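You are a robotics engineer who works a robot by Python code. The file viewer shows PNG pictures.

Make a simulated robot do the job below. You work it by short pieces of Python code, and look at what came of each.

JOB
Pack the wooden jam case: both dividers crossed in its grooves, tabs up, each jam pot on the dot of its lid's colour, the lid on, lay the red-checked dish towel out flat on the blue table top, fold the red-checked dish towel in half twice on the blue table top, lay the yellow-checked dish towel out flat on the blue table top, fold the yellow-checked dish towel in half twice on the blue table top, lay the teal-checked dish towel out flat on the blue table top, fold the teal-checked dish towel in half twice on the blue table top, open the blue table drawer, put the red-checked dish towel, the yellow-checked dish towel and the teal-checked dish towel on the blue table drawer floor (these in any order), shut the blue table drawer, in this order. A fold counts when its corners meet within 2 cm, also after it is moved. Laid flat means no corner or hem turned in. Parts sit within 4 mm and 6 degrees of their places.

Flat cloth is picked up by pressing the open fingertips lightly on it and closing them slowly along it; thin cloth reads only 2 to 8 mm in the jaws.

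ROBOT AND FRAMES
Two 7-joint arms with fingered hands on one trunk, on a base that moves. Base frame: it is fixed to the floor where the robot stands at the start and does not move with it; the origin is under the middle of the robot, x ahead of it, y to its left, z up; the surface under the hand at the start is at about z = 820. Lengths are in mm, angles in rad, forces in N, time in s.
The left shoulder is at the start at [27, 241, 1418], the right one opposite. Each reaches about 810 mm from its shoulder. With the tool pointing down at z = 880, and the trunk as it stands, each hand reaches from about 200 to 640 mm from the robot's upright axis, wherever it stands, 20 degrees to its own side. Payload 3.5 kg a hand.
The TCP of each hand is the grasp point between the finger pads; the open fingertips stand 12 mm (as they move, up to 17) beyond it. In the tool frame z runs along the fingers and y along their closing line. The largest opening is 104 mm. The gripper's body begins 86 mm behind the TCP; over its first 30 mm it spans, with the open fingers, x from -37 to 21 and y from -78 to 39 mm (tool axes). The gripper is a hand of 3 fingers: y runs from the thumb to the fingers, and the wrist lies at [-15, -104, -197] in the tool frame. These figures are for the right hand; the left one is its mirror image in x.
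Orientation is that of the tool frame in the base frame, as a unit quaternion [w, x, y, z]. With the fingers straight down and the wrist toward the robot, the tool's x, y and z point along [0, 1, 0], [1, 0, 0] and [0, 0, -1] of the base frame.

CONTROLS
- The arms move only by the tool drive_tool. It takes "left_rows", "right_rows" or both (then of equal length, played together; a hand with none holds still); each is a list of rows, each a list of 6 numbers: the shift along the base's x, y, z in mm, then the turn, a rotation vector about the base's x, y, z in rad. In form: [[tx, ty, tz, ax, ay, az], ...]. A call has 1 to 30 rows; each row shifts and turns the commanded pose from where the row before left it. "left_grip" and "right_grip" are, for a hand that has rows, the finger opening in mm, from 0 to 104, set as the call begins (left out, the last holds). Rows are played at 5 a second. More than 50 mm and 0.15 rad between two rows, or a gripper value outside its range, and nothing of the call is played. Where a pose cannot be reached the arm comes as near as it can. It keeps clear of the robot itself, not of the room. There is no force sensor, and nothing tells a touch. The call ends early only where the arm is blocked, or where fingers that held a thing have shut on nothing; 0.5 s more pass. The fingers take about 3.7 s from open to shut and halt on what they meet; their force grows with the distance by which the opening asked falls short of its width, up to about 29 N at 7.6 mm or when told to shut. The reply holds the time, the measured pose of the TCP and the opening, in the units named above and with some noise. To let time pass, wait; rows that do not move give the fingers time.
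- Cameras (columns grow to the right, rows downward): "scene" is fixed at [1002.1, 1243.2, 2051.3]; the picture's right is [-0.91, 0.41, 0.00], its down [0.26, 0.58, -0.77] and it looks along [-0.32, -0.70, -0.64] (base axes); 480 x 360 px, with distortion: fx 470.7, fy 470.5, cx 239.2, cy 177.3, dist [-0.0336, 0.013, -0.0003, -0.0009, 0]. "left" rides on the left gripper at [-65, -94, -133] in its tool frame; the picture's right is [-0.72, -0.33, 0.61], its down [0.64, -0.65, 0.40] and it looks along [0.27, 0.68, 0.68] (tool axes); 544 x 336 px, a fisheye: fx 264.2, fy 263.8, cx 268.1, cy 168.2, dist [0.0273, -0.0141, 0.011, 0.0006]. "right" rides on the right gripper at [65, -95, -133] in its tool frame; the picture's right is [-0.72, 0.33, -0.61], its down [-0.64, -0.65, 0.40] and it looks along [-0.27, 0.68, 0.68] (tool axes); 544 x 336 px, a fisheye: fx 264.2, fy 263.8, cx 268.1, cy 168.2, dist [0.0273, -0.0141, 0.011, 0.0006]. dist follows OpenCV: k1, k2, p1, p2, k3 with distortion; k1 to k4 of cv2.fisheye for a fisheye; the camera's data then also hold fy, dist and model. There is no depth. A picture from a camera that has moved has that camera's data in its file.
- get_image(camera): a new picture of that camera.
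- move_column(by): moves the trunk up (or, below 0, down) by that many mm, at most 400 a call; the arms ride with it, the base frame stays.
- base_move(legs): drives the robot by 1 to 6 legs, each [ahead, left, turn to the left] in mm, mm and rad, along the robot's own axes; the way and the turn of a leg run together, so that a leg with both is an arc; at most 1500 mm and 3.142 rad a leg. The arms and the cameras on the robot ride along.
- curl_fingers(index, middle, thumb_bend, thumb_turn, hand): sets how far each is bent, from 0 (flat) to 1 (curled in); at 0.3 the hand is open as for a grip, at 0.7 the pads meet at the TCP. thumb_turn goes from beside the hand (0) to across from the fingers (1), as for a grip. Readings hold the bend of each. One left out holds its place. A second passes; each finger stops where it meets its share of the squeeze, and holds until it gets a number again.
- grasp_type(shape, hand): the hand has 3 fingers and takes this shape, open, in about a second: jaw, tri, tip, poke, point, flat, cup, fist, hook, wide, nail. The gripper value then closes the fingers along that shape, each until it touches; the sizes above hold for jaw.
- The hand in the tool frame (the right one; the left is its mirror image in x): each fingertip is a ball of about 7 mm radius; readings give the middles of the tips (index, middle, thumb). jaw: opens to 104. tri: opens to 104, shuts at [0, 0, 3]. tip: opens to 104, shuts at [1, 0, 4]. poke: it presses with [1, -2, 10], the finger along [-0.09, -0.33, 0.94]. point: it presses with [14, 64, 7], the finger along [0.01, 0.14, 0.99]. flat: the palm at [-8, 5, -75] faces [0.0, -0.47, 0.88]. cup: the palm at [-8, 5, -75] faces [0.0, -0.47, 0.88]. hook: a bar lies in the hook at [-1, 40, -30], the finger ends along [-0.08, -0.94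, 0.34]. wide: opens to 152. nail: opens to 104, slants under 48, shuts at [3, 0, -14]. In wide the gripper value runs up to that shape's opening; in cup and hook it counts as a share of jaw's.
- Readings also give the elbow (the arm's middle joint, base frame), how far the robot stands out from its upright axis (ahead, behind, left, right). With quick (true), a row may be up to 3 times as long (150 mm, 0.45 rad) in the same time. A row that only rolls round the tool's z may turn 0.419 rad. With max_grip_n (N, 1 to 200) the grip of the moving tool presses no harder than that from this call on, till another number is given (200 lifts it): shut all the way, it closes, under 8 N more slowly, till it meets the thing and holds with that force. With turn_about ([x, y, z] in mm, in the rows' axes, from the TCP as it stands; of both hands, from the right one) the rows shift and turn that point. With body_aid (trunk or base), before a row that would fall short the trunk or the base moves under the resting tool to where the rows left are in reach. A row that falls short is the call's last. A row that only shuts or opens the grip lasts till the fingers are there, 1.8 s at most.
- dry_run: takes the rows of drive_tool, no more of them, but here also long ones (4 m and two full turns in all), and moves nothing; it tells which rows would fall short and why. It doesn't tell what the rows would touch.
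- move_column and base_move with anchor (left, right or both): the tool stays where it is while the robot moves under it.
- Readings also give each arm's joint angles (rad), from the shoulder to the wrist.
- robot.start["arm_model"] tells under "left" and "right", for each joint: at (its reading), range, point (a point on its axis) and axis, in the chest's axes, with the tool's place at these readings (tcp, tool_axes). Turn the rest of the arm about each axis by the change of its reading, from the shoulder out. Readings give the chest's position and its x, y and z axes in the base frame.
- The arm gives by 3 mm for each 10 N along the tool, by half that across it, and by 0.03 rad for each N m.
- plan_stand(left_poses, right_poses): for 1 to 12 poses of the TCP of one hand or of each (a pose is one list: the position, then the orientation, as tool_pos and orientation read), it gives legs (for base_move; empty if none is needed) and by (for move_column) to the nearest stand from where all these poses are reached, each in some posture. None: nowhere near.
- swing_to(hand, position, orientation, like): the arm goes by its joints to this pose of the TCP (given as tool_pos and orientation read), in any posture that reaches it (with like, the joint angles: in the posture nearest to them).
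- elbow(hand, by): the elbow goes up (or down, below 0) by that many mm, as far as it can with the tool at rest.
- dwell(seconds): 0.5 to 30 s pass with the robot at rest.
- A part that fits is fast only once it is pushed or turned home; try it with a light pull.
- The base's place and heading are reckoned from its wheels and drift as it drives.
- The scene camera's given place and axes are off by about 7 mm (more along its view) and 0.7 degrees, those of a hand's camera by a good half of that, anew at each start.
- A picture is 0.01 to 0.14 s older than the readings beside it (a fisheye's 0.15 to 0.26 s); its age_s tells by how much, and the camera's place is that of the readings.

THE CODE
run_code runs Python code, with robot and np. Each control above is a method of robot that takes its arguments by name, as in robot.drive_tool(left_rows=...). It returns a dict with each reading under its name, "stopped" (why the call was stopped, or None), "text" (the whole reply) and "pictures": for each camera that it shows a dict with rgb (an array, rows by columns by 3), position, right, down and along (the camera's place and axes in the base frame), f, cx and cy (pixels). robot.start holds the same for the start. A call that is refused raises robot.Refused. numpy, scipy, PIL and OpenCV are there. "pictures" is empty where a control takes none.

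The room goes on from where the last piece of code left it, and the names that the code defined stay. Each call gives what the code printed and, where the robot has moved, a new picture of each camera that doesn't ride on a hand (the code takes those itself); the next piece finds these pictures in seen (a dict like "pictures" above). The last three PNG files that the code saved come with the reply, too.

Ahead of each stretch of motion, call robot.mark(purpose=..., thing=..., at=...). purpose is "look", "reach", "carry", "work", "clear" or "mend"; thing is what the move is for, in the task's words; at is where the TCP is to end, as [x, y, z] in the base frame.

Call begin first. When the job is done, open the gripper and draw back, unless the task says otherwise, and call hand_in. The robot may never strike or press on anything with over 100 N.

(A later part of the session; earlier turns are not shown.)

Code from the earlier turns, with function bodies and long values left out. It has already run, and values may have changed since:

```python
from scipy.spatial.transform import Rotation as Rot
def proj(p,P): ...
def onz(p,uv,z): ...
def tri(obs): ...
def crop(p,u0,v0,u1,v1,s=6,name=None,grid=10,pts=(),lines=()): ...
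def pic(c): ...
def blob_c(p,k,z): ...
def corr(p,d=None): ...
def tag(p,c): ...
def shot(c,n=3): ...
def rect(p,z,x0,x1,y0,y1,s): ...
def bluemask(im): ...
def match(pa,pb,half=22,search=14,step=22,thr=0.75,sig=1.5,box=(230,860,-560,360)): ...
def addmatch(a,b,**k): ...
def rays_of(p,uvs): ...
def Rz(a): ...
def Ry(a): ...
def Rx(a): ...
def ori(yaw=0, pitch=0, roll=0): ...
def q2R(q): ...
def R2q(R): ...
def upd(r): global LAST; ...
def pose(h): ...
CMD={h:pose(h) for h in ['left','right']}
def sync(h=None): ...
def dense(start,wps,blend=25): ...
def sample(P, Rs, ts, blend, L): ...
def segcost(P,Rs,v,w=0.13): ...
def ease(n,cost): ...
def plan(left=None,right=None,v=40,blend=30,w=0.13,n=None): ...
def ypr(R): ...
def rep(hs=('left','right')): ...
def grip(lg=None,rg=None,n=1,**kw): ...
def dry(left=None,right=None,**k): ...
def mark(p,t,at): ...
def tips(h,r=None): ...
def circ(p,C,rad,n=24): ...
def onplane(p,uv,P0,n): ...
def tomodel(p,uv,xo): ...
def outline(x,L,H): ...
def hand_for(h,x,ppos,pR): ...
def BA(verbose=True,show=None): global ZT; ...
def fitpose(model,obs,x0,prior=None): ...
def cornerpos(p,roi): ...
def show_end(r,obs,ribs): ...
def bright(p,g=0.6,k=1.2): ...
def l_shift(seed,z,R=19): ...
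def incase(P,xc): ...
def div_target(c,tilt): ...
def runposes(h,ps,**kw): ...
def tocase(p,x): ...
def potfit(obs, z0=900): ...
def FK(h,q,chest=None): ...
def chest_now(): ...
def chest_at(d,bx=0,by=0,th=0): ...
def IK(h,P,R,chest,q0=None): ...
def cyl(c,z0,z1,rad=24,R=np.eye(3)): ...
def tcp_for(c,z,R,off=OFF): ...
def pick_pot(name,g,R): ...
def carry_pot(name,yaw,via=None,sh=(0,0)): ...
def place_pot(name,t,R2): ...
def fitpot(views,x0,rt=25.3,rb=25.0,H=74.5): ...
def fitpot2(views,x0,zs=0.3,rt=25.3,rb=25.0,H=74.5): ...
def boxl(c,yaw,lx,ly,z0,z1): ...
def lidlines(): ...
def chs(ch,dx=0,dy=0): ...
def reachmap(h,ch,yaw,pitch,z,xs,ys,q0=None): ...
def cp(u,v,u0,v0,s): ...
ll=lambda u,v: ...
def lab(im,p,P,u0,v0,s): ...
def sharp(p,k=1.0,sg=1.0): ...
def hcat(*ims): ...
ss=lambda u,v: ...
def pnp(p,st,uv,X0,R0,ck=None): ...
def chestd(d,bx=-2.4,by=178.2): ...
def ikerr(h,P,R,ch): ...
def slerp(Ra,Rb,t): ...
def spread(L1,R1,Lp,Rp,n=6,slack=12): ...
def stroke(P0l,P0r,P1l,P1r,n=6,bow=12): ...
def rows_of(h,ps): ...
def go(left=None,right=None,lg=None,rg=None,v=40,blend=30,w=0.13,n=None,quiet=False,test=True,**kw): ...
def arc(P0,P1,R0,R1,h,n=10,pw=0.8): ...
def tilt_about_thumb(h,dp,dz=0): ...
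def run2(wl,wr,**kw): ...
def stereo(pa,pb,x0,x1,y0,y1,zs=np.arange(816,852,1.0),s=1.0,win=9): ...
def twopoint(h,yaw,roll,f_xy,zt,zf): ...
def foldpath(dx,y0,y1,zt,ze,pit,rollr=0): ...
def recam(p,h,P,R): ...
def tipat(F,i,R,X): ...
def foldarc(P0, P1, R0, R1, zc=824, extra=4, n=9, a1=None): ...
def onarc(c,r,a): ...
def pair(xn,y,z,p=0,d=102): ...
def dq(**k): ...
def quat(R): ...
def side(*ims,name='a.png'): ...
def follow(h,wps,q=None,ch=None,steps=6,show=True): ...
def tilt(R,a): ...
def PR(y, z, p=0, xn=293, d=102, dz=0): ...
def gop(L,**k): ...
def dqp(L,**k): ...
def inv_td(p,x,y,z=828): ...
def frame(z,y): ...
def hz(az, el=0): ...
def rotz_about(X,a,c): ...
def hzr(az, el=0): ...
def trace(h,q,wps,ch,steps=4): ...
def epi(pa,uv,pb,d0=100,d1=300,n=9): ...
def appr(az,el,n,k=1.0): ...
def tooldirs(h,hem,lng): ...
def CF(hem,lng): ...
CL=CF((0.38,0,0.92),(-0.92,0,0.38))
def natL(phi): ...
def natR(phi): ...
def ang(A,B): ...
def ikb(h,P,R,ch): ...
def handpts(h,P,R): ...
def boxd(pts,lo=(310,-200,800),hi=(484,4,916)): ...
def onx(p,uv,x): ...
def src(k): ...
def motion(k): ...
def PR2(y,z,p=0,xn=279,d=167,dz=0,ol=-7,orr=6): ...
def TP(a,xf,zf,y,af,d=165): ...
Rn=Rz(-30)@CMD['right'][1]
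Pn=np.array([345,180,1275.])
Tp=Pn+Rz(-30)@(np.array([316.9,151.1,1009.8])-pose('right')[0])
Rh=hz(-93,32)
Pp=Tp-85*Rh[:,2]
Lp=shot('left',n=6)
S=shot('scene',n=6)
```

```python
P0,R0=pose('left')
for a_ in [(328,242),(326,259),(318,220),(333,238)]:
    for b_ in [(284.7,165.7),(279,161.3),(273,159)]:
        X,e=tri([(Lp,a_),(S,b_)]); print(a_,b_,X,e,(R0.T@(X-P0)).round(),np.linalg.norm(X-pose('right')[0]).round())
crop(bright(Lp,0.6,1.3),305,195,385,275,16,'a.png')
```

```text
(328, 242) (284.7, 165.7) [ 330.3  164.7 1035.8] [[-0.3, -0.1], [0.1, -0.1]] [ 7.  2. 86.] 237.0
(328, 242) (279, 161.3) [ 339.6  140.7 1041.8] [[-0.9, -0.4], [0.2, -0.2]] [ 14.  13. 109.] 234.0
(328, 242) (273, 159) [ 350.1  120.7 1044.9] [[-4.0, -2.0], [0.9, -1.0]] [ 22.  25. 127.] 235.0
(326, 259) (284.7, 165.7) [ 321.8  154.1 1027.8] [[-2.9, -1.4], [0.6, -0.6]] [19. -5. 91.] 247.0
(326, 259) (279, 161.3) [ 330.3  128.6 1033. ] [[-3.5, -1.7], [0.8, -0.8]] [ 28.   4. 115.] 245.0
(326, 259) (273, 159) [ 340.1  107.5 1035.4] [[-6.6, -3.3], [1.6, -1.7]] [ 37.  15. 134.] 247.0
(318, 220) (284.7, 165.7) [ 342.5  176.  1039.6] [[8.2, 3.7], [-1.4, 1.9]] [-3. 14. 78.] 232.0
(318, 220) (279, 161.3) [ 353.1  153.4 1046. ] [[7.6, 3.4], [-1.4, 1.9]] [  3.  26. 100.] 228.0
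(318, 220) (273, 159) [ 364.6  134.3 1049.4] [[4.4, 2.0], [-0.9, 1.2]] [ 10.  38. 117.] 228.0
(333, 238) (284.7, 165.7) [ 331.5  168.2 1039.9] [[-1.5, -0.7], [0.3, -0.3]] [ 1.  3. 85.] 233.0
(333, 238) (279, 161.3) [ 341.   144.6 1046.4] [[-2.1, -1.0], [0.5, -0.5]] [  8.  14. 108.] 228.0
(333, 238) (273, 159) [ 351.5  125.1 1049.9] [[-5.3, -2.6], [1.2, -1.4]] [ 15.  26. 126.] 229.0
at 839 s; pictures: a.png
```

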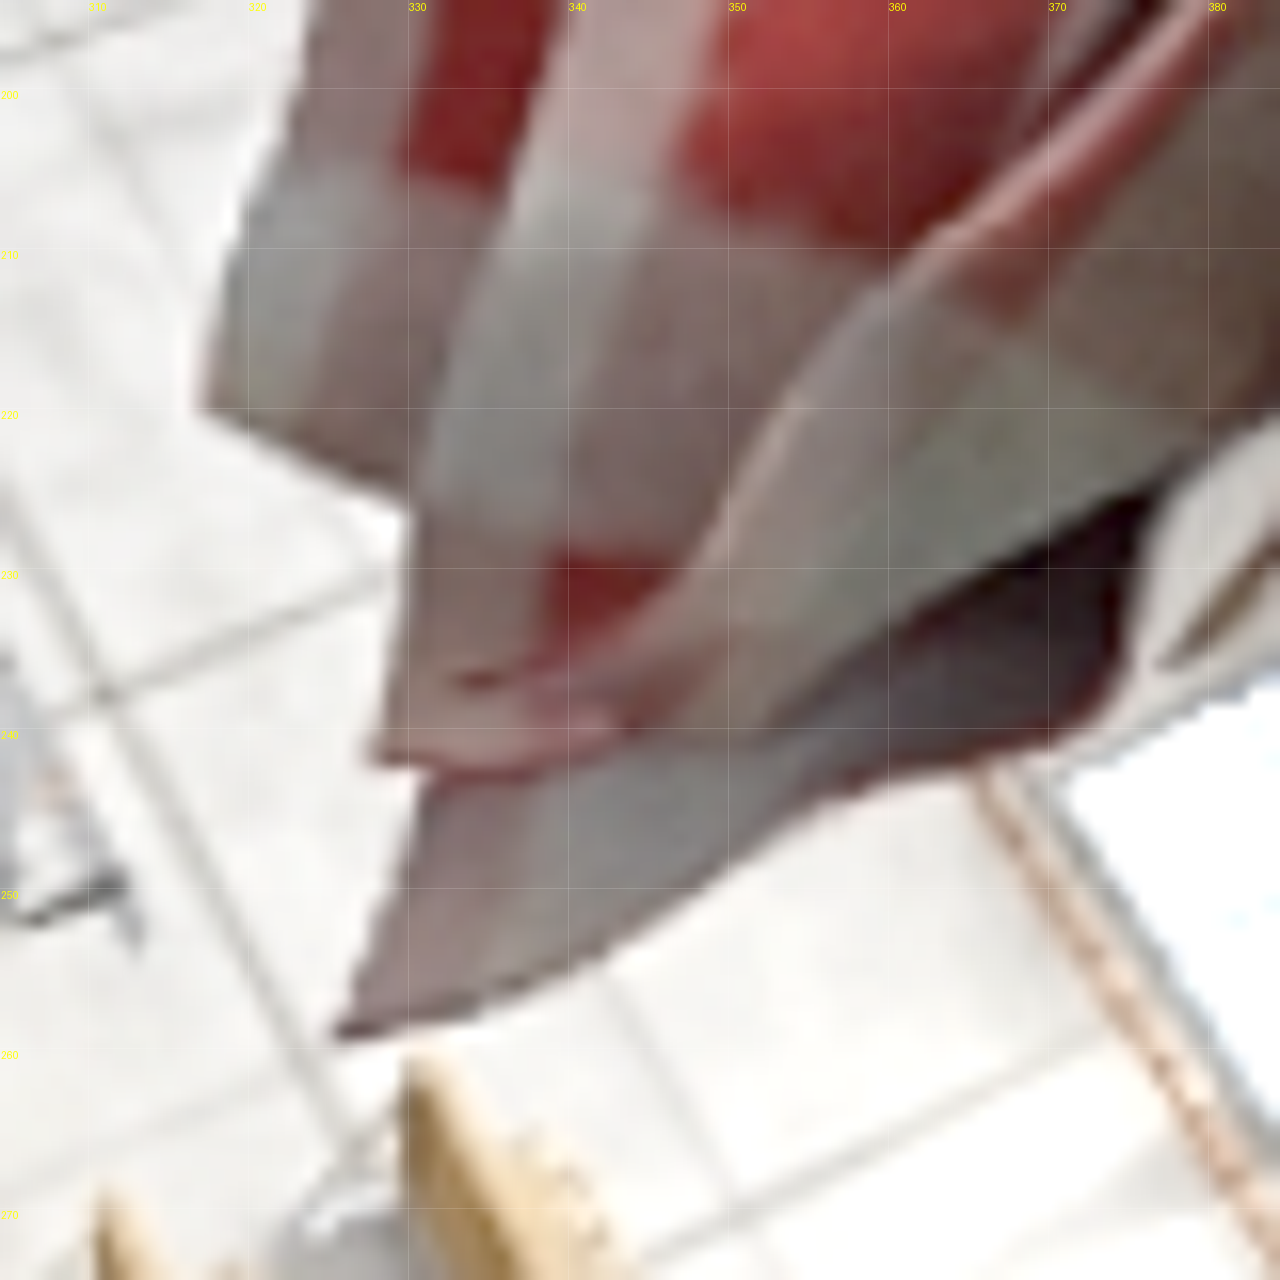

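```python
LA=Lp; P0,R0=CMD['left']
G1=P0+R0@np.array([1,2,60.])
mark('mend','red-checked dish towel',G1)
go(left=[(G1,R0)],v=14)
upd(robot.dwell(seconds=0.6))
Lp=shot('left',n=6);S=shot('scene',n=6)
side(crop(bright(Lp,0.6,1.3),265,170,365,270,9,None,pts=[(331.5,168,1040)]),crop(bright(sharp(S),0.7,1.2),270,145,305,185,20,None,pts=list(tips('left'))),name='a.png')
```

```text
t 840.5 rows 6 stopped None
left [ 332.1  189.7 1025.6] [  -3.2    0.3 -122.1] w 21.4 err [ 2.6 -0.1 -2.3] [-0.1 -0.3 -0.2] q [0.25, 0.34, -0.51, 2.07, 2.32, -0.26, 0.05] elb [15.0, 509.0, 837.0]
at 841 s; pictures: scene, a.png
```

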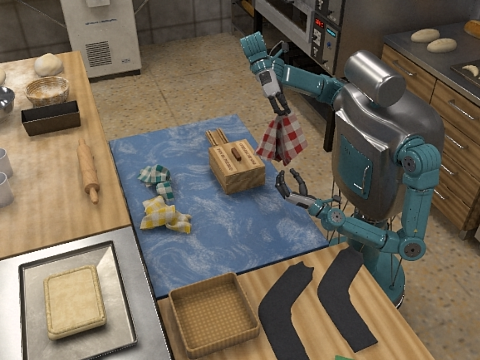

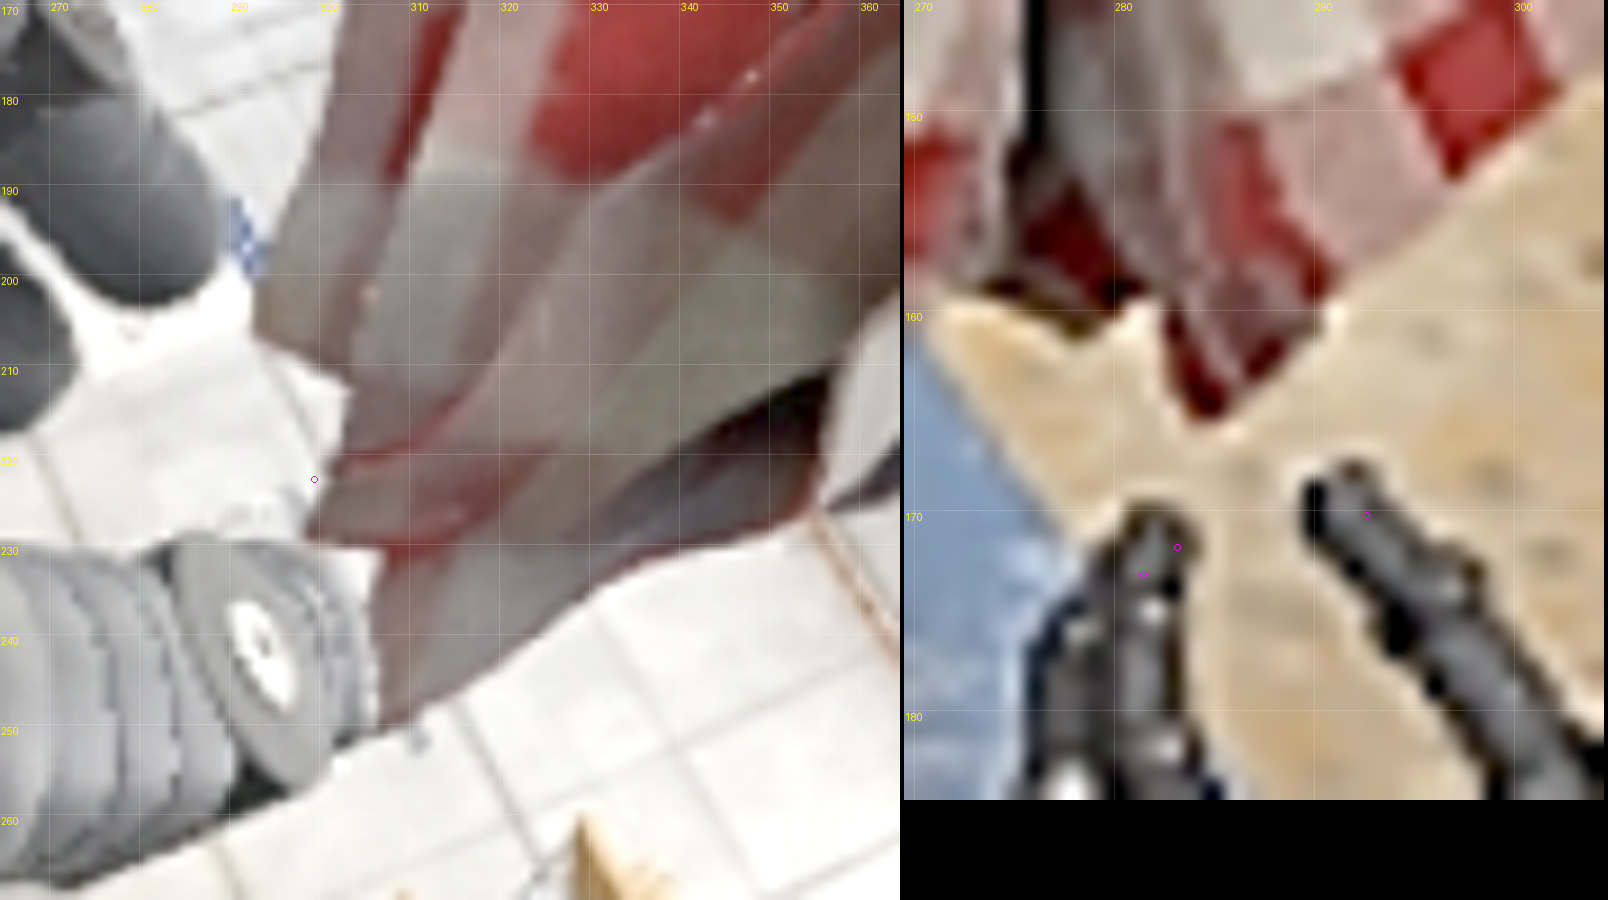

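```python
P0,R0=pose('left')
for nm,a_,b_ in [('L3',(332.5,237.2),(301.5,220.7)),('L2',(327.6,241.8),(298.5,229.5)),('L4',(325.3,259.2),(305.5,251)),('L1',(316.8,220),(292.5,207)),('L3 red end',(361,212),(330,191))]:
    X,e=tri([(LA,a_),(Lp,b_)]); print(nm,X,e,(R0.T@(X-P0)).round(),np.round(proj(S,X),1))
X,e=tri([(LA,(332.5,237.2)),(Lp,(301.5,220.7)),(S,(285.2,165.7))]); print(X,e,(R0.T@(X-P0)).round(1))
```

```text
L3 [ 331.3  169.2 1041.2] [[0.4, -0.7], [-0.5, 0.9]] [-2.  1. 25.] [285.2 165.2]
L2 [ 338.4  143.1 1041.7] [[0.1, -0.2], [-0.1, 0.2]] [11.  9. 47.] [279.8 161.4]
L4 [ 351.9   51.1 1053.5] [[0.5, -1.2], [-0.6, 1.4]] [ 50.  28. 131.] [264.6 145.4]
L1 [ 387.9   95.5 1055.6] [[0.0, -0.0], [-0.0, 0.0]] [23. 61. 93.] [261.2 154.3]
L3 red end [ 326.1  204.2 1059.5] [[-1.0, 1.5], [1.3, -1.9]] [-36.  -7.   6.] [291.9 166.5]
[ 331.3  170.1 1040.7] [[0.0, -0.9], [-1.1, 0.6], [0.1, -0.2]] [-2.2  0.5 24.4]
at 841 s; pictures: none, as the robot has not moved
```

```python
P0,R0=CMD['left']
G=P0+R0@np.array([-10,0.0,24.])
mark('mend','red-checked dish towel',G)
go(left=[(P0+R0@np.array([-2,0,18.]),R0),(G,R0)],v=8,blend=5)
upd(robot.dwell(seconds=0.5))
L1_=shot('left',n=4)
grip(lg=0,n=5,max_grip_n=26)
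Lp=shot('left',n=5);S=shot('scene',n=5)
side(crop(bright(L1_,0.6,1.3),250,160,370,280,7,None),crop(bright(Lp,0.6,1.3),250,160,370,280,7,None),name='a.png')
crop(bright(sharp(S),0.7,1.2),255,125,315,195,14,'b.png')
```

```text
t 842.3 rows 5 stopped None
left [ 331.1  174.3 1047.1] [  -3.2    0.2 -122. ] w 21.4 err [ 2.4 -0.4 -2. ] [-0.1 -0.2 -0.2] q [0.34, 0.38, -0.61, 2.12, 2.29, -0.12, 0.11] elb [37.0, 516.0, 843.0]
t 845.4 stopped None [('left', 0.0, [331.2, 174.4, 1047.1])]
at 846 s; pictures: scene, a.png, b.png
```

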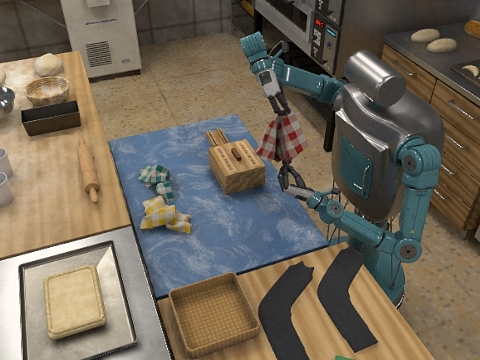

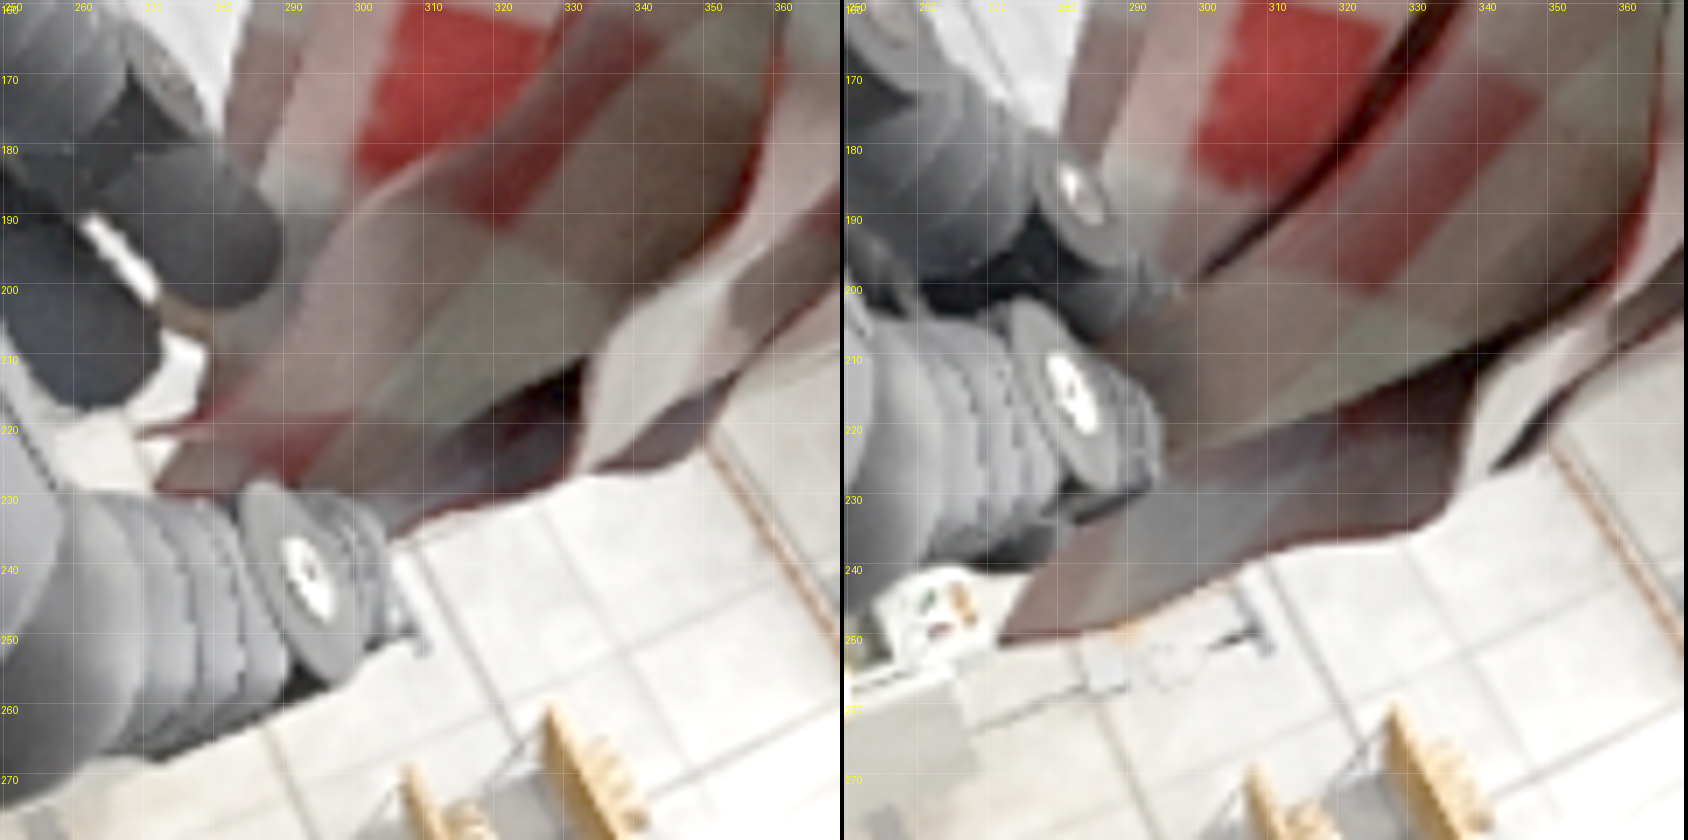

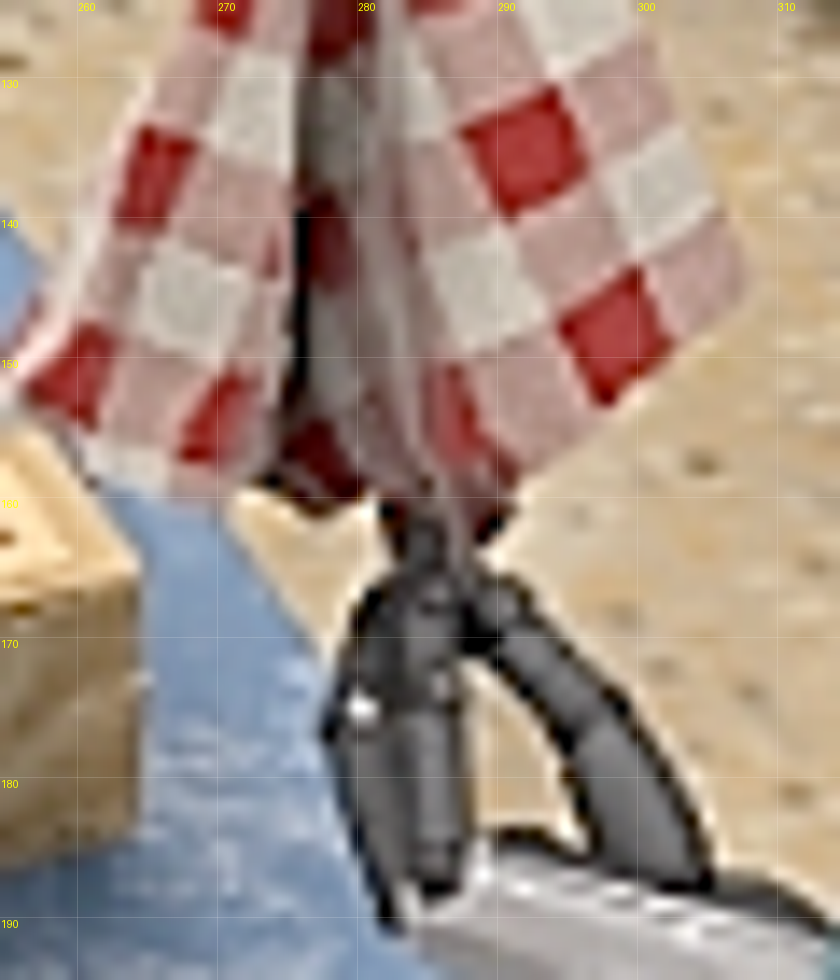

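```python
CL2=CF((-0.48,0,0.87),(-0.86,0,-0.48))
def lpose(dz,base=ori(-135,20,18)): return Rz(dz)@base@CL@CL2.T
for dz in (-20,-40,-60):
    R=lpose(dz); print(dz,'z',R[:,2].round(2),'thumb',(-R[:,1]).round(2),'bis',(R@[-0.96,0,0.28]).round(2))
R0=CMD['left'][1]
Rend=lpose(-40)
Rm1=R0@Rot.from_rotvec([0,0,np.radians(60)]).as_matrix(); Rm2=R0@Rot.from_rotvec([0,0,np.radians(-60)]).as_matrix()
print((-Rm1[:,1]).round(2),(-Rm2[:,1]).round(2))
for d in (290,200):
    ch=chestd(d,-113.2,175.5)
    for P in [(300,230,1335),(260,230,1335),(260,180,1335)]:
        print(d,P,[int(ikb('left',P,lpose(dz),ch)[0]) for dz in (-20,-40,-60,-80)])
```

```text
-20 z [ 0.29 -0.9  -0.33] thumb [ 0.85  0.4  -0.34] bis [-0.34 -0.07 -0.94]
-40 z [-0.04 -0.94 -0.33] thumb [ 0.94  0.08 -0.34] bis [-0.35  0.05 -0.94]
-60 z [-0.36 -0.87 -0.33] thumb [ 0.91 -0.24 -0.34] bis [-0.31  0.16 -0.94]
[-0.52 -0.43 -0.73] [-0.48  0.48  0.73]
290 (300, 230, 1335) [0, 0, 0, 46]
290 (260, 230, 1335) [0, 0, 0, 23]
290 (260, 180, 1335) [0, 0, 0, 21]
200 (300, 230, 1335) [0, 0, 0, 56]
200 (260, 230, 1335) [0, 0, 0, 34]
200 (260, 180, 1335) [0, 0, 0, 28]
at 846 s; pictures: none, as the robot has not moved
```

```python
def rollz(R,a): return R@Rot.from_rotvec([0,0,np.radians(a)]).as_matrix()
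Lw=[((340,255,1085),rollz(hz(-90,15),55)),((335,310,1180),rollz(hz(-90,-5),110)),((310,290,1290),lpose(-40))]
Rn=CMD['right'][1]
Rw=[((348,168,1265),Rn),((355,125,1235),Rn),((360,115,1195),Rn)]
print(dq(left=Lw,right=Rw,v=22)); follow('left',Lw)
print(ang(Lw[1][1],Lw[2][1]))
rows,end=plan(Lw,Rw,22,30,0.13,None)
pl=CMD['left'][0]+np.cumsum(np.array(rows['left'])[:,:3],0); pr=CMD['right'][0]+np.cumsum(np.array(rows['right'])[:,:3],0)
print(np.linalg.norm(pl-pr,axis=1).round())
```

```text
every row is in reach
   [ 340.  255. 1085.] [ 0.32  0.12 -0.09  1.99  2.29 -0.78 -0.69] 0.0 [ 39. 453. 829.]
   [ 335.  310. 1180.] [ 0.88  0.26  0.06  1.73  2.36 -1.36 -1.11] 0.0 [180. 500. 915.]
   [ 310.  290. 1290.] [ 1.58  0.2  -0.08  1.31  2.35 -1.88 -1.48] 0.0 [ 271.  479. 1096.]
51.22084874764844
[224. 219. 214. 209. 206. 203. 201. 200. 196. 189. 184. 181. 180. 182. 186. 191. 190. 185. 184. 185. 189. 195. 202. 205.]
at 846 s; pictures: scene
```

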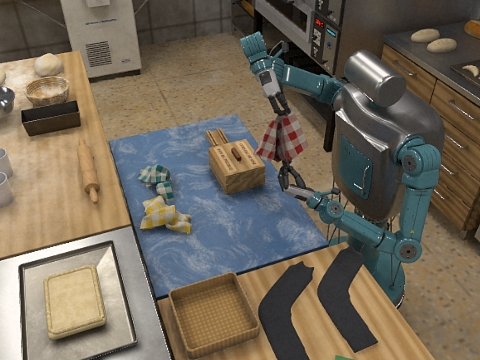

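```python
mark('mend','red-checked dish towel',Lw[-1][0])
go(left=Lw,right=Rw,v=22,quiet=True)
grip(rg=26,n=4)
Pn,Rn=CMD['right']
Rw2=[(Pn-35*Rn[:,2],Rn),((420,50,1170),slerp(Rn,hzr(130),0.5)),((420,70,1070),hzr(130))]
Lw2=[((305,285,1320),lpose(-40)),((300,255,1338),lpose(-45)),((298,230,1338),lpose(-50))]
print(dq(left=Lw2,right=Rw2,v=22))
go(left=Lw2,right=Rw2,v=20,w=0.1,rg=22)
upd(robot.dwell(seconds=6))
S=shot('scene');Rp=shot('right');Lp=shot('left')
crop(Rp,0,0,544,336,3,'c.png');crop(Lp,0,0,544,336,2,'b.png');crop(S,230,60,360,240,5,'a.png')
```

```text
t 852.4 stopped None [('right', 24.8, [362.3, 113.8, 1192.5])]
every row is in reach
t 856.2 rows 15 stopped None
left [ 301.2  229.6 1336.2] [175.1  19.9  69.1] w 0.0 err [ 3.2 -0.4 -1.8] [ 0.2 -0.1  0.1] q [1.81, 0.12, -0.32, 1.03, 2.5, -1.86, -1.63] elb [275.0, 447.0, 1161.0]
right [ 422.4   69.3 1067.7] [39.9 -0.3 89.6] w 22.7 err [ 2.4 -0.7 -2.3] [-0.5 -0.  -0.1] q [1.2, 0.64, -0.76, 1.26, 2.48, -1.27, 0.25] elb [204.0, -224.0, 1004.0]
at 863 s; pictures: scene, c.png, b.png, a.png
```

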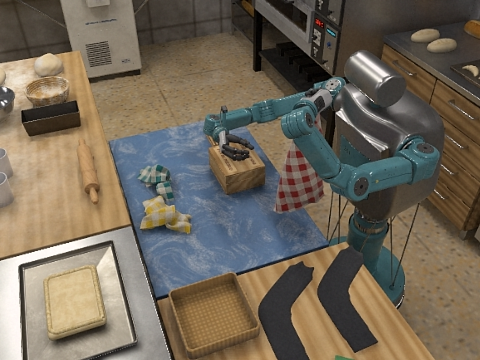

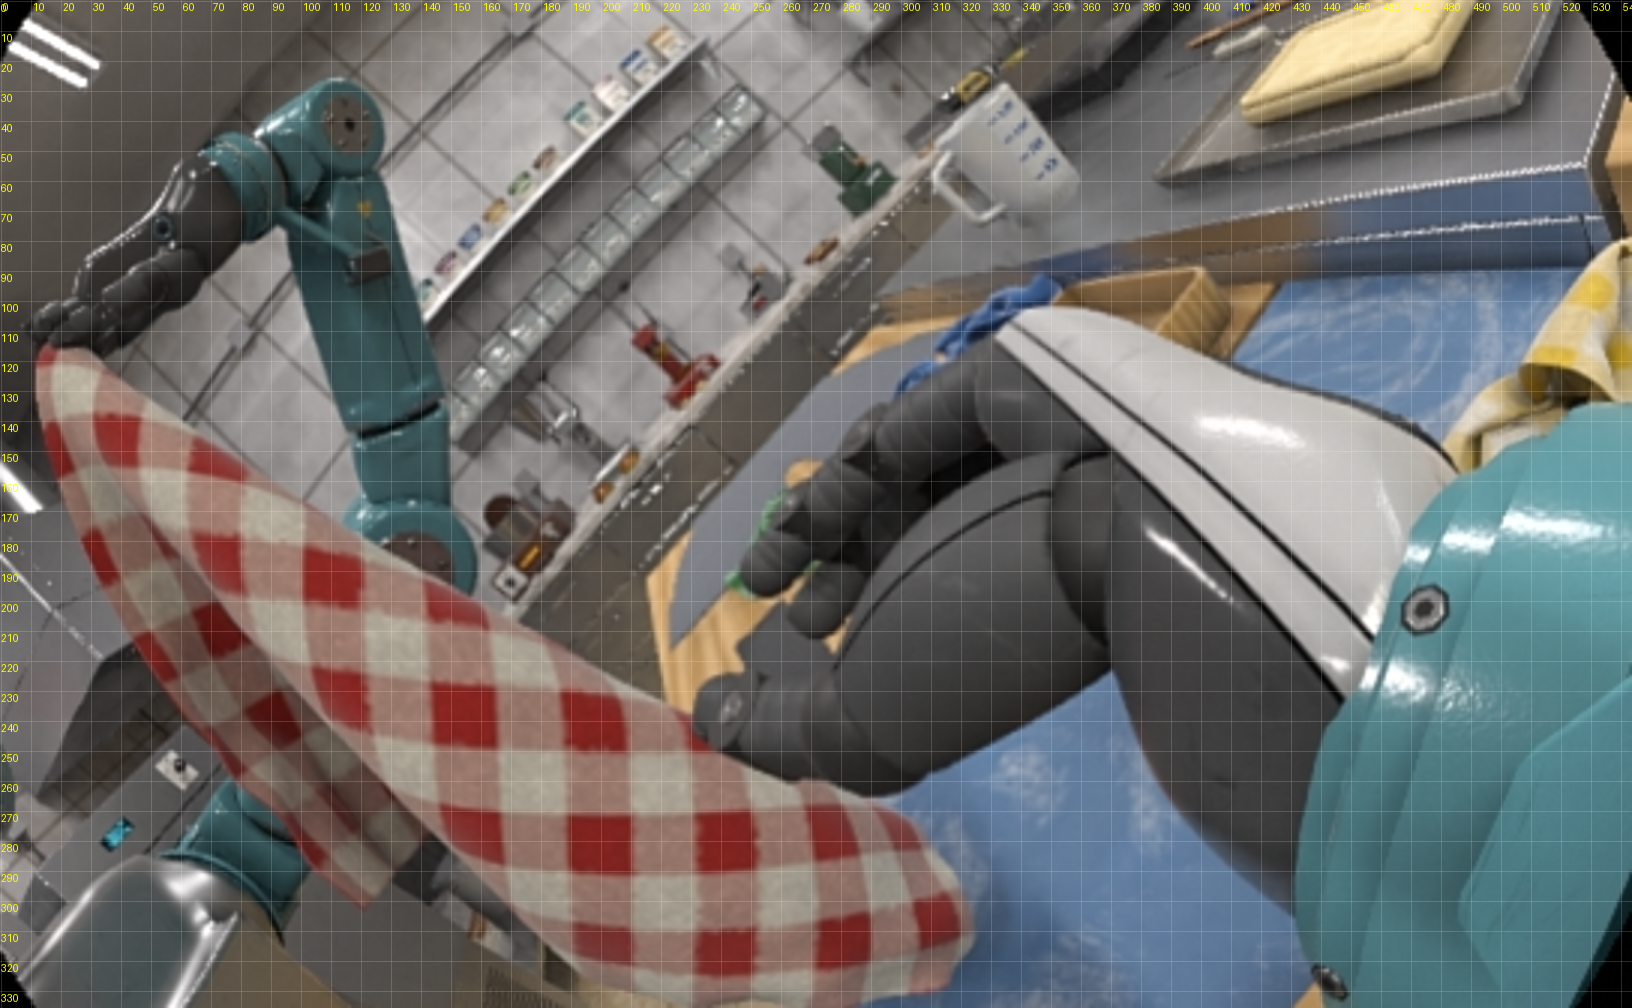

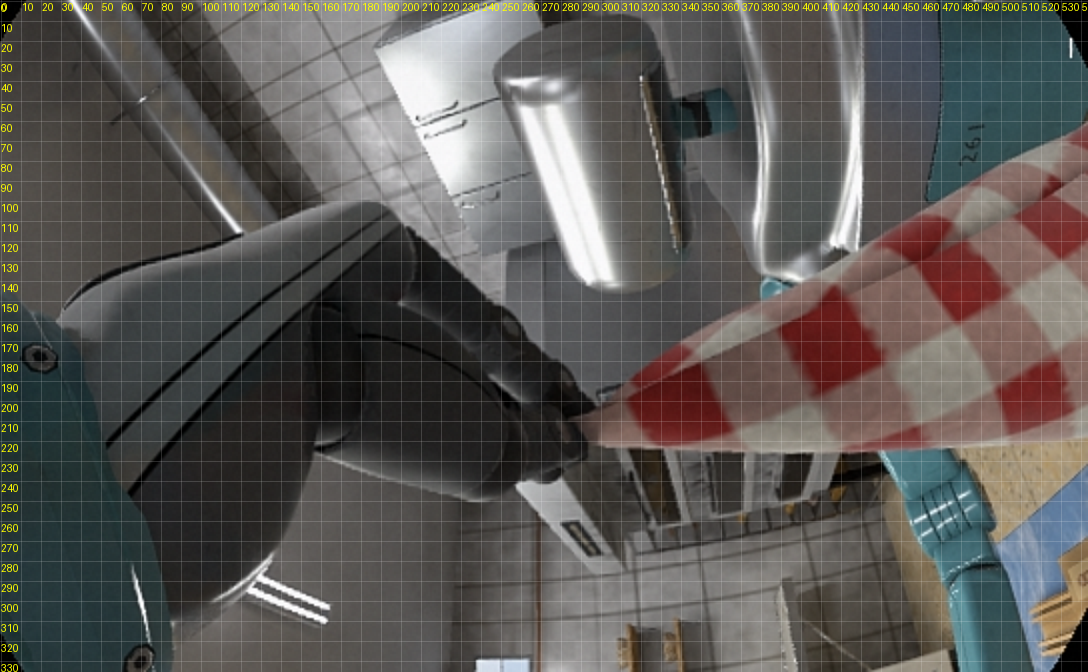

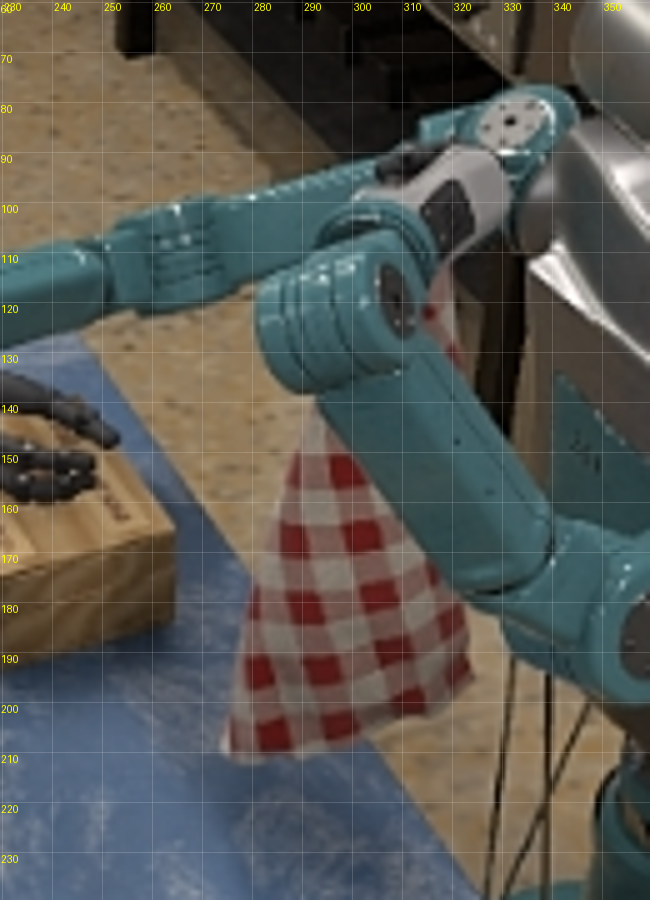

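```python
J=np.mean(tips('left'),0)
def onsph(p,uv,C,r):
    o=np.array(p['position']); d=onz(p,uv,o[2]-100 if onz(p,uv,o[2]-100) is not None else 0)-o
    E=epi(p,uv,None,0,700,701); D=np.array([np.linalg.norm(x-C)-r for x in E])
    return [E[i].round() for i in range(700) if D[i]*D[i+1]<=0]
print(J)
print('L4',onsph(Rp,(122,303),J,284))
print('hem 6 checks',onsph(Rp,(60,225),J,168))
print('long edge pt',[x.round() for x in epi(Rp,(142,277),None,300,420,7)])
crop(bright(Rp,0.7,1.2),0,110,200,336,6,'a.png')
```

```text
[ 301.06  226.44 1336.98]
L4 [array([ 304.,   70., 1100.]), array([ 199.,  206., 1073.])]
hem 6 checks [array([ 268.,  159., 1186.]), array([ 200.,  264., 1208.])]
long edge pt [array([ 283.,  156., 1084.]), array([ 273.,  173., 1080.]), array([ 263.,  190., 1077.]), array([ 253.,  207., 1074.]), array([ 243.,  224., 1070.]), array([ 233.,  241., 1067.]), array([ 223.,  258., 1064.])]
at 863 s; pictures: a.png
```

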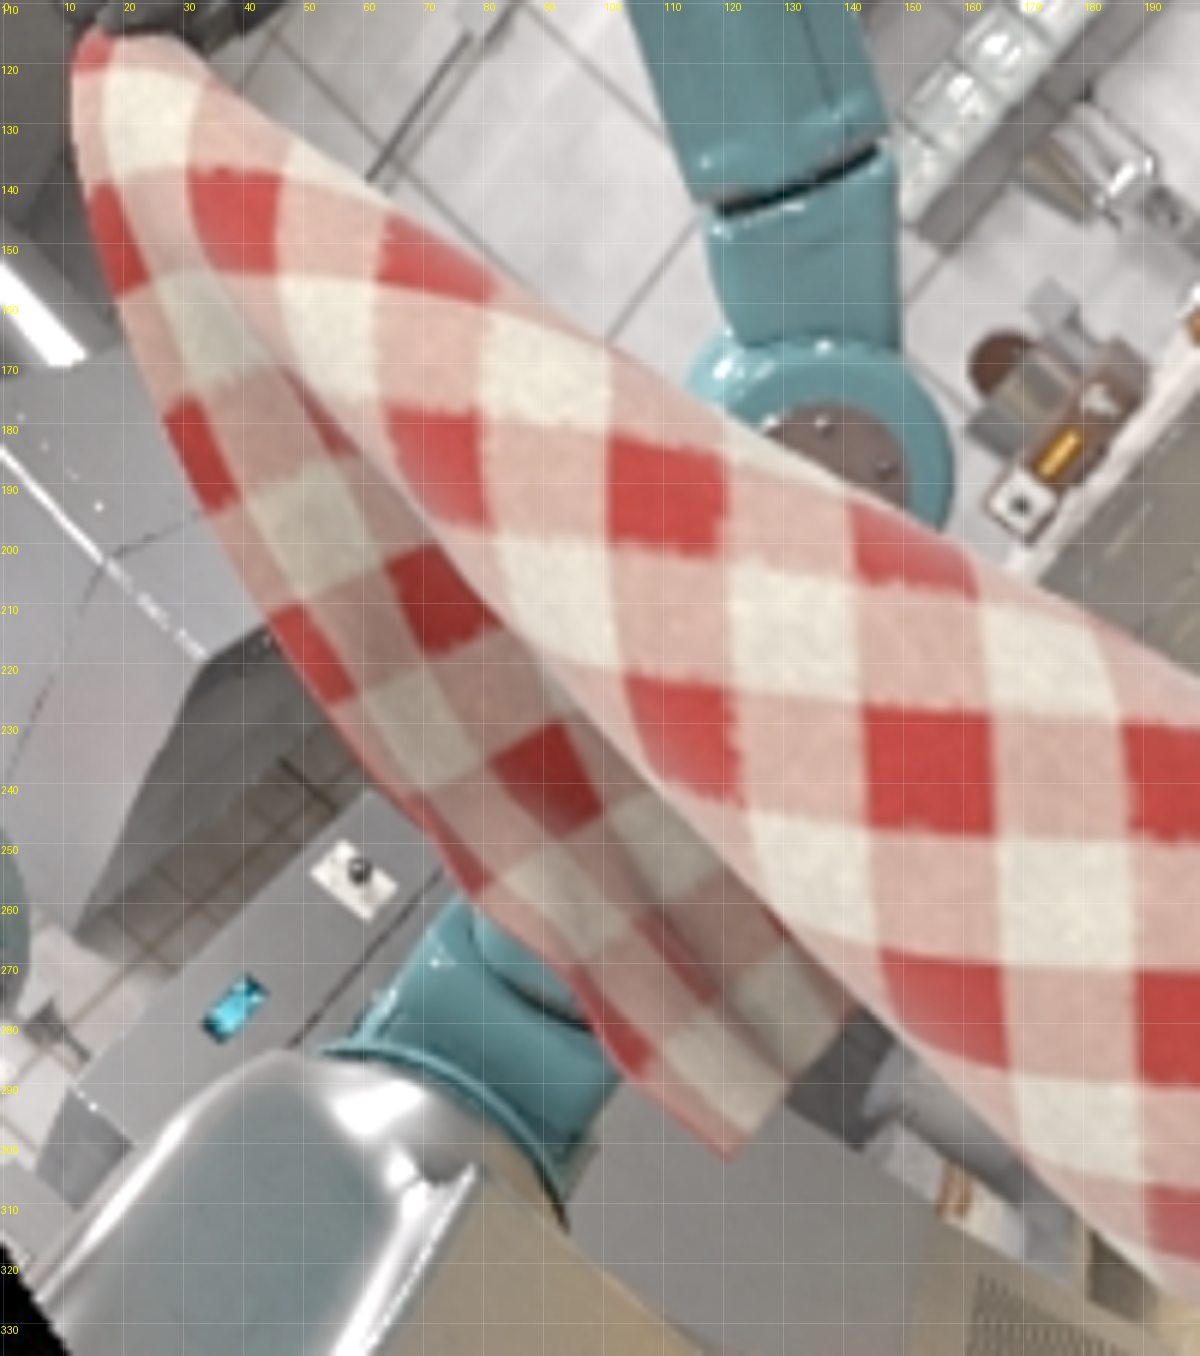

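```python
Lw=[((325,255,1338),lpose(-5)),((350,272,1338),lpose(42))]
Rw=[((415,62,1068),hzr(115,3)),((398,72,1066),hzr(100,6))]
print(dq(left=Lw,right=Rw,v=22)); follow('left',Lw)
mark('mend','red-checked dish towel',Rw[-1][0])
go(left=Lw,right=Rw,v=16,w=0.07)
upd(robot.dwell(seconds=6))
S=shot('scene');Rp=shot('right');Lp=shot('left')
crop(Rp,0,0,544,336,3,'c.png');crop(Lp,0,0,544,336,2,'b.png');crop(S,220,60,350,240,5,'a.png')
```

```text
every row is in reach
   [ 325.  255. 1338.] [ 1.66  0.5  -0.32  1.72  2.07 -1.28 -1.22] 0.0 [ 246.  557. 1121.]
   [ 350.  272. 1338.] [ 1.88  0.66 -0.57  2.15  1.22 -1.28 -0.32] 0.0 [ 219.  593. 1175.]
t 868.4 rows 25 stopped None
left [ 352.6  271.9 1336.5] [-93.1  20.1  69.1] w 0.0 err [ 2.6 -0.1 -1.5] [-0.1  0.2 -0.2] q [1.92, 0.71, -0.65, 2.15, 1.24, -1.21, -0.31] elb [208.0, 605.0, 1183.0]
right [ 400.5   71.  1063.1] [10.2 -0.  95.9] w 22.7 err [ 2.5 -1.  -2.9] [-0.1  0.   0.2] q [0.79, 0.94, -0.64, 1.94, 2.39, -0.42, 0.41] elb [105.0, -295.0, 980.0]
at 874 s; pictures: scene, c.png, b.png, a.png
```

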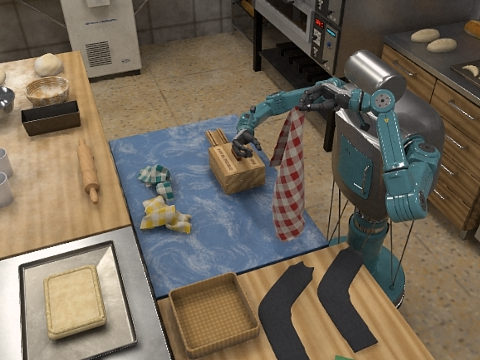

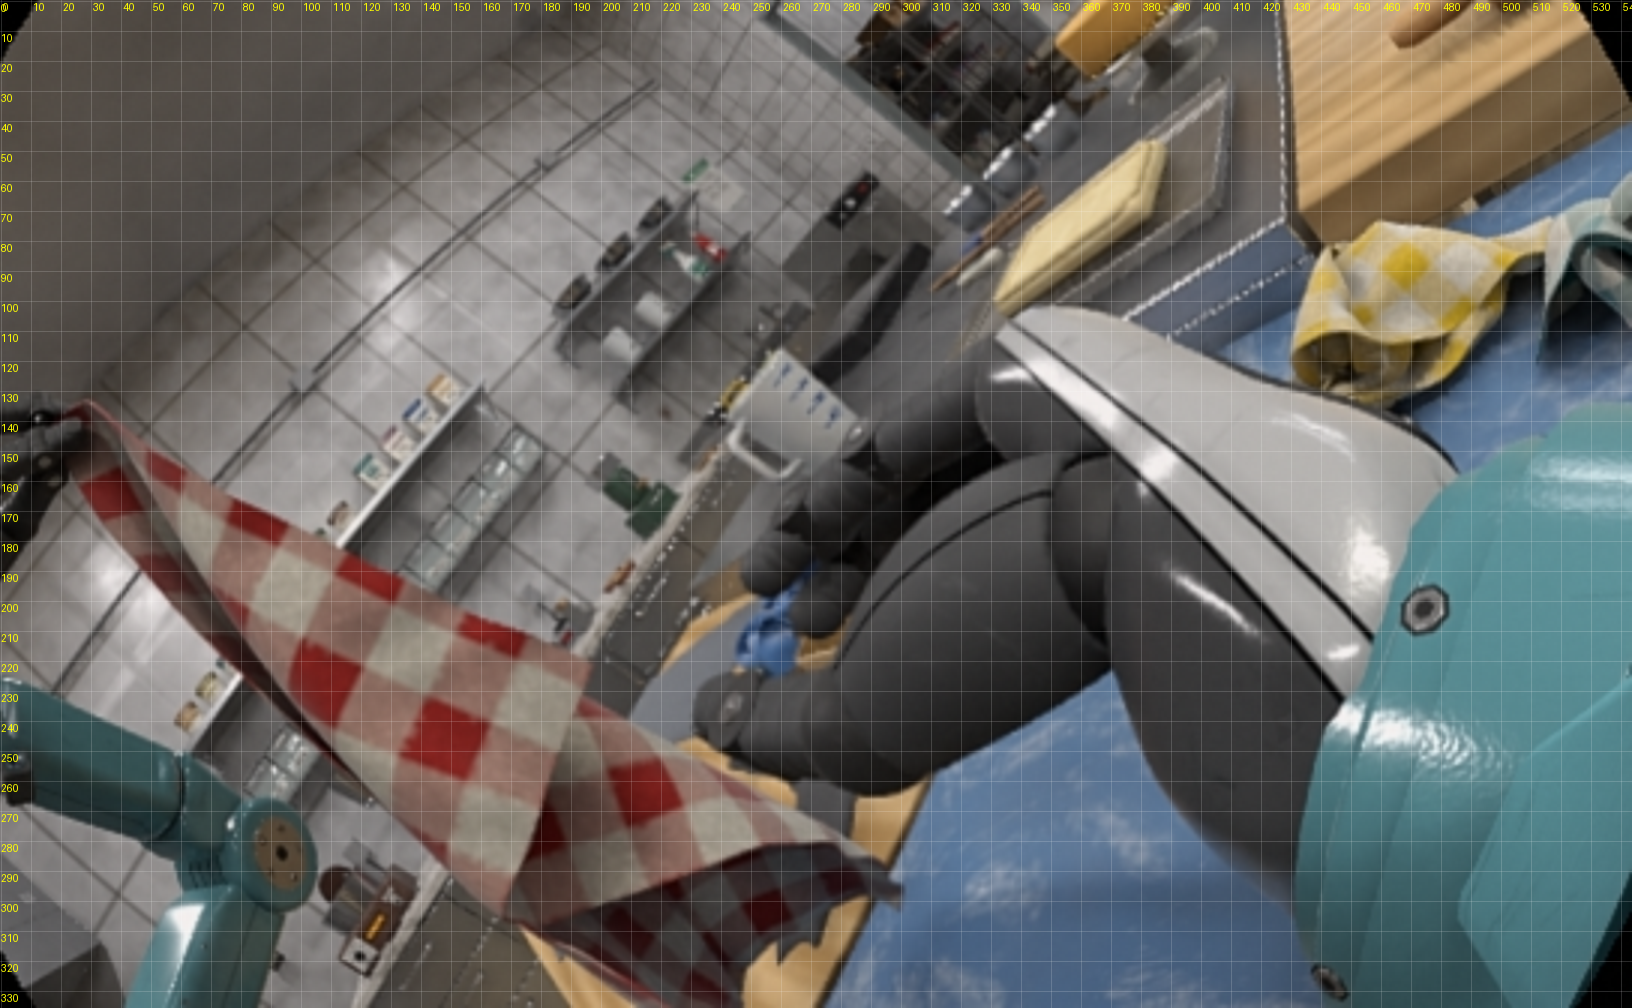

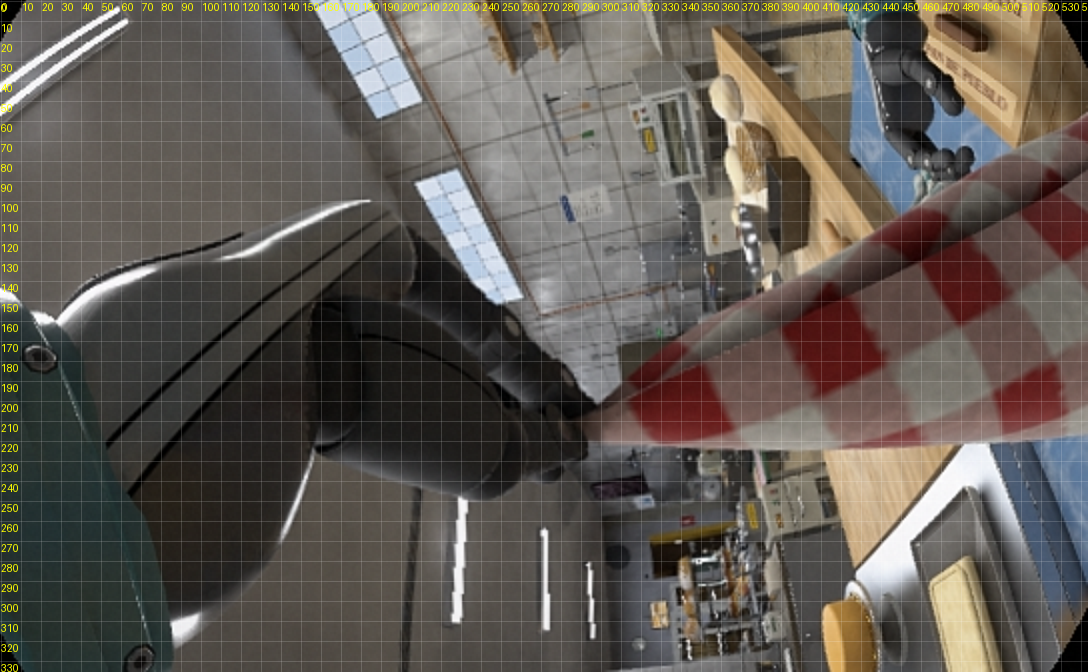

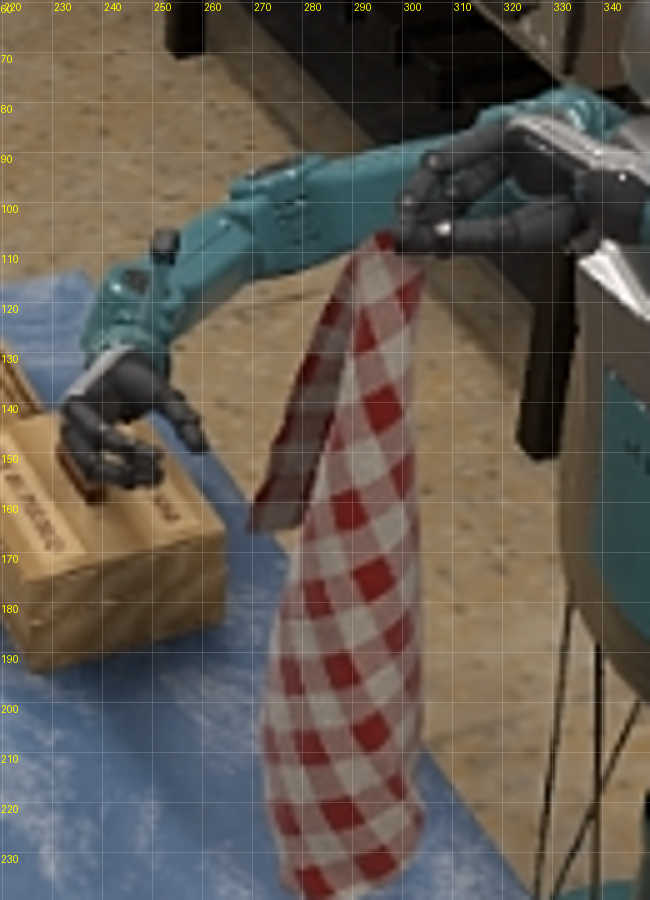

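```python
P0,R0=pose('right')
T,e=tri([(Rp,(197,220)),(S,(268.8,166.3))]); print(T,e,(R0.T@(T-P0)).round(),np.linalg.norm(T-np.mean(tips('left'),0)))
for nm,a_,b_ in [('hem 1',(175,209.5),(271,159.5)),('hem 2',(154,203),(273.3,154)),('long',(185,256),(279,165))]:
    X,e=tri([(Rp,a_),(S,b_)]); print(nm,X,e,(X-T).round(),np.linalg.norm(X-T).round())
print([ (x.round(),np.linalg.norm(x-T).round()) for x in epi(Rp,(184,263),None,200,280,9)])
side(crop(bright(sharp(S),0.7,1.2),260,135,295,175,20,None,pts=[T]),crop(Rp,140,190,220,290,8,None,pts=[T]),name='a.png')
```

```text
[ 409.   194.1 1080.9] [[0.6, -0.5], [0.2, -0.1]] [  5.  30. 121.] 272.4100833134973
hem 1 [ 403.2  194.1 1107.3] [[-0.1, 0.1], [-0.0, 0.0]] [-6.  0. 26.] 27.0
hem 2 [ 396.2  196.  1129.4] [[0.4, -0.2], [0.1, -0.1]] [-13.   2.  48.] 50.0
long [ 368.4  191.3 1071.2] [[0.8, -0.5], [0.3, -0.1]] [-41.  -3. -10.] 42.0
[(array([ 352.,  110., 1081.]), np.float64(102.0)), (array([ 353.,  120., 1080.]), np.float64(93.0)), (array([ 354.,  129., 1078.]), np.float64(85.0)), (array([ 355.,  139., 1077.]), np.float64(77.0)), (array([ 356.,  149., 1075.]), np.float64(70.0)), (array([ 357.,  159., 1074.]), np.float64(63.0)), (array([ 358.,  169., 1072.]), np.float64(58.0)), (array([ 359.,  178., 1071.]), np.float64(53.0)), (array([ 360.,  188., 1069.]), np.float64(50.0))]
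at 874 s; pictures: a.png
```

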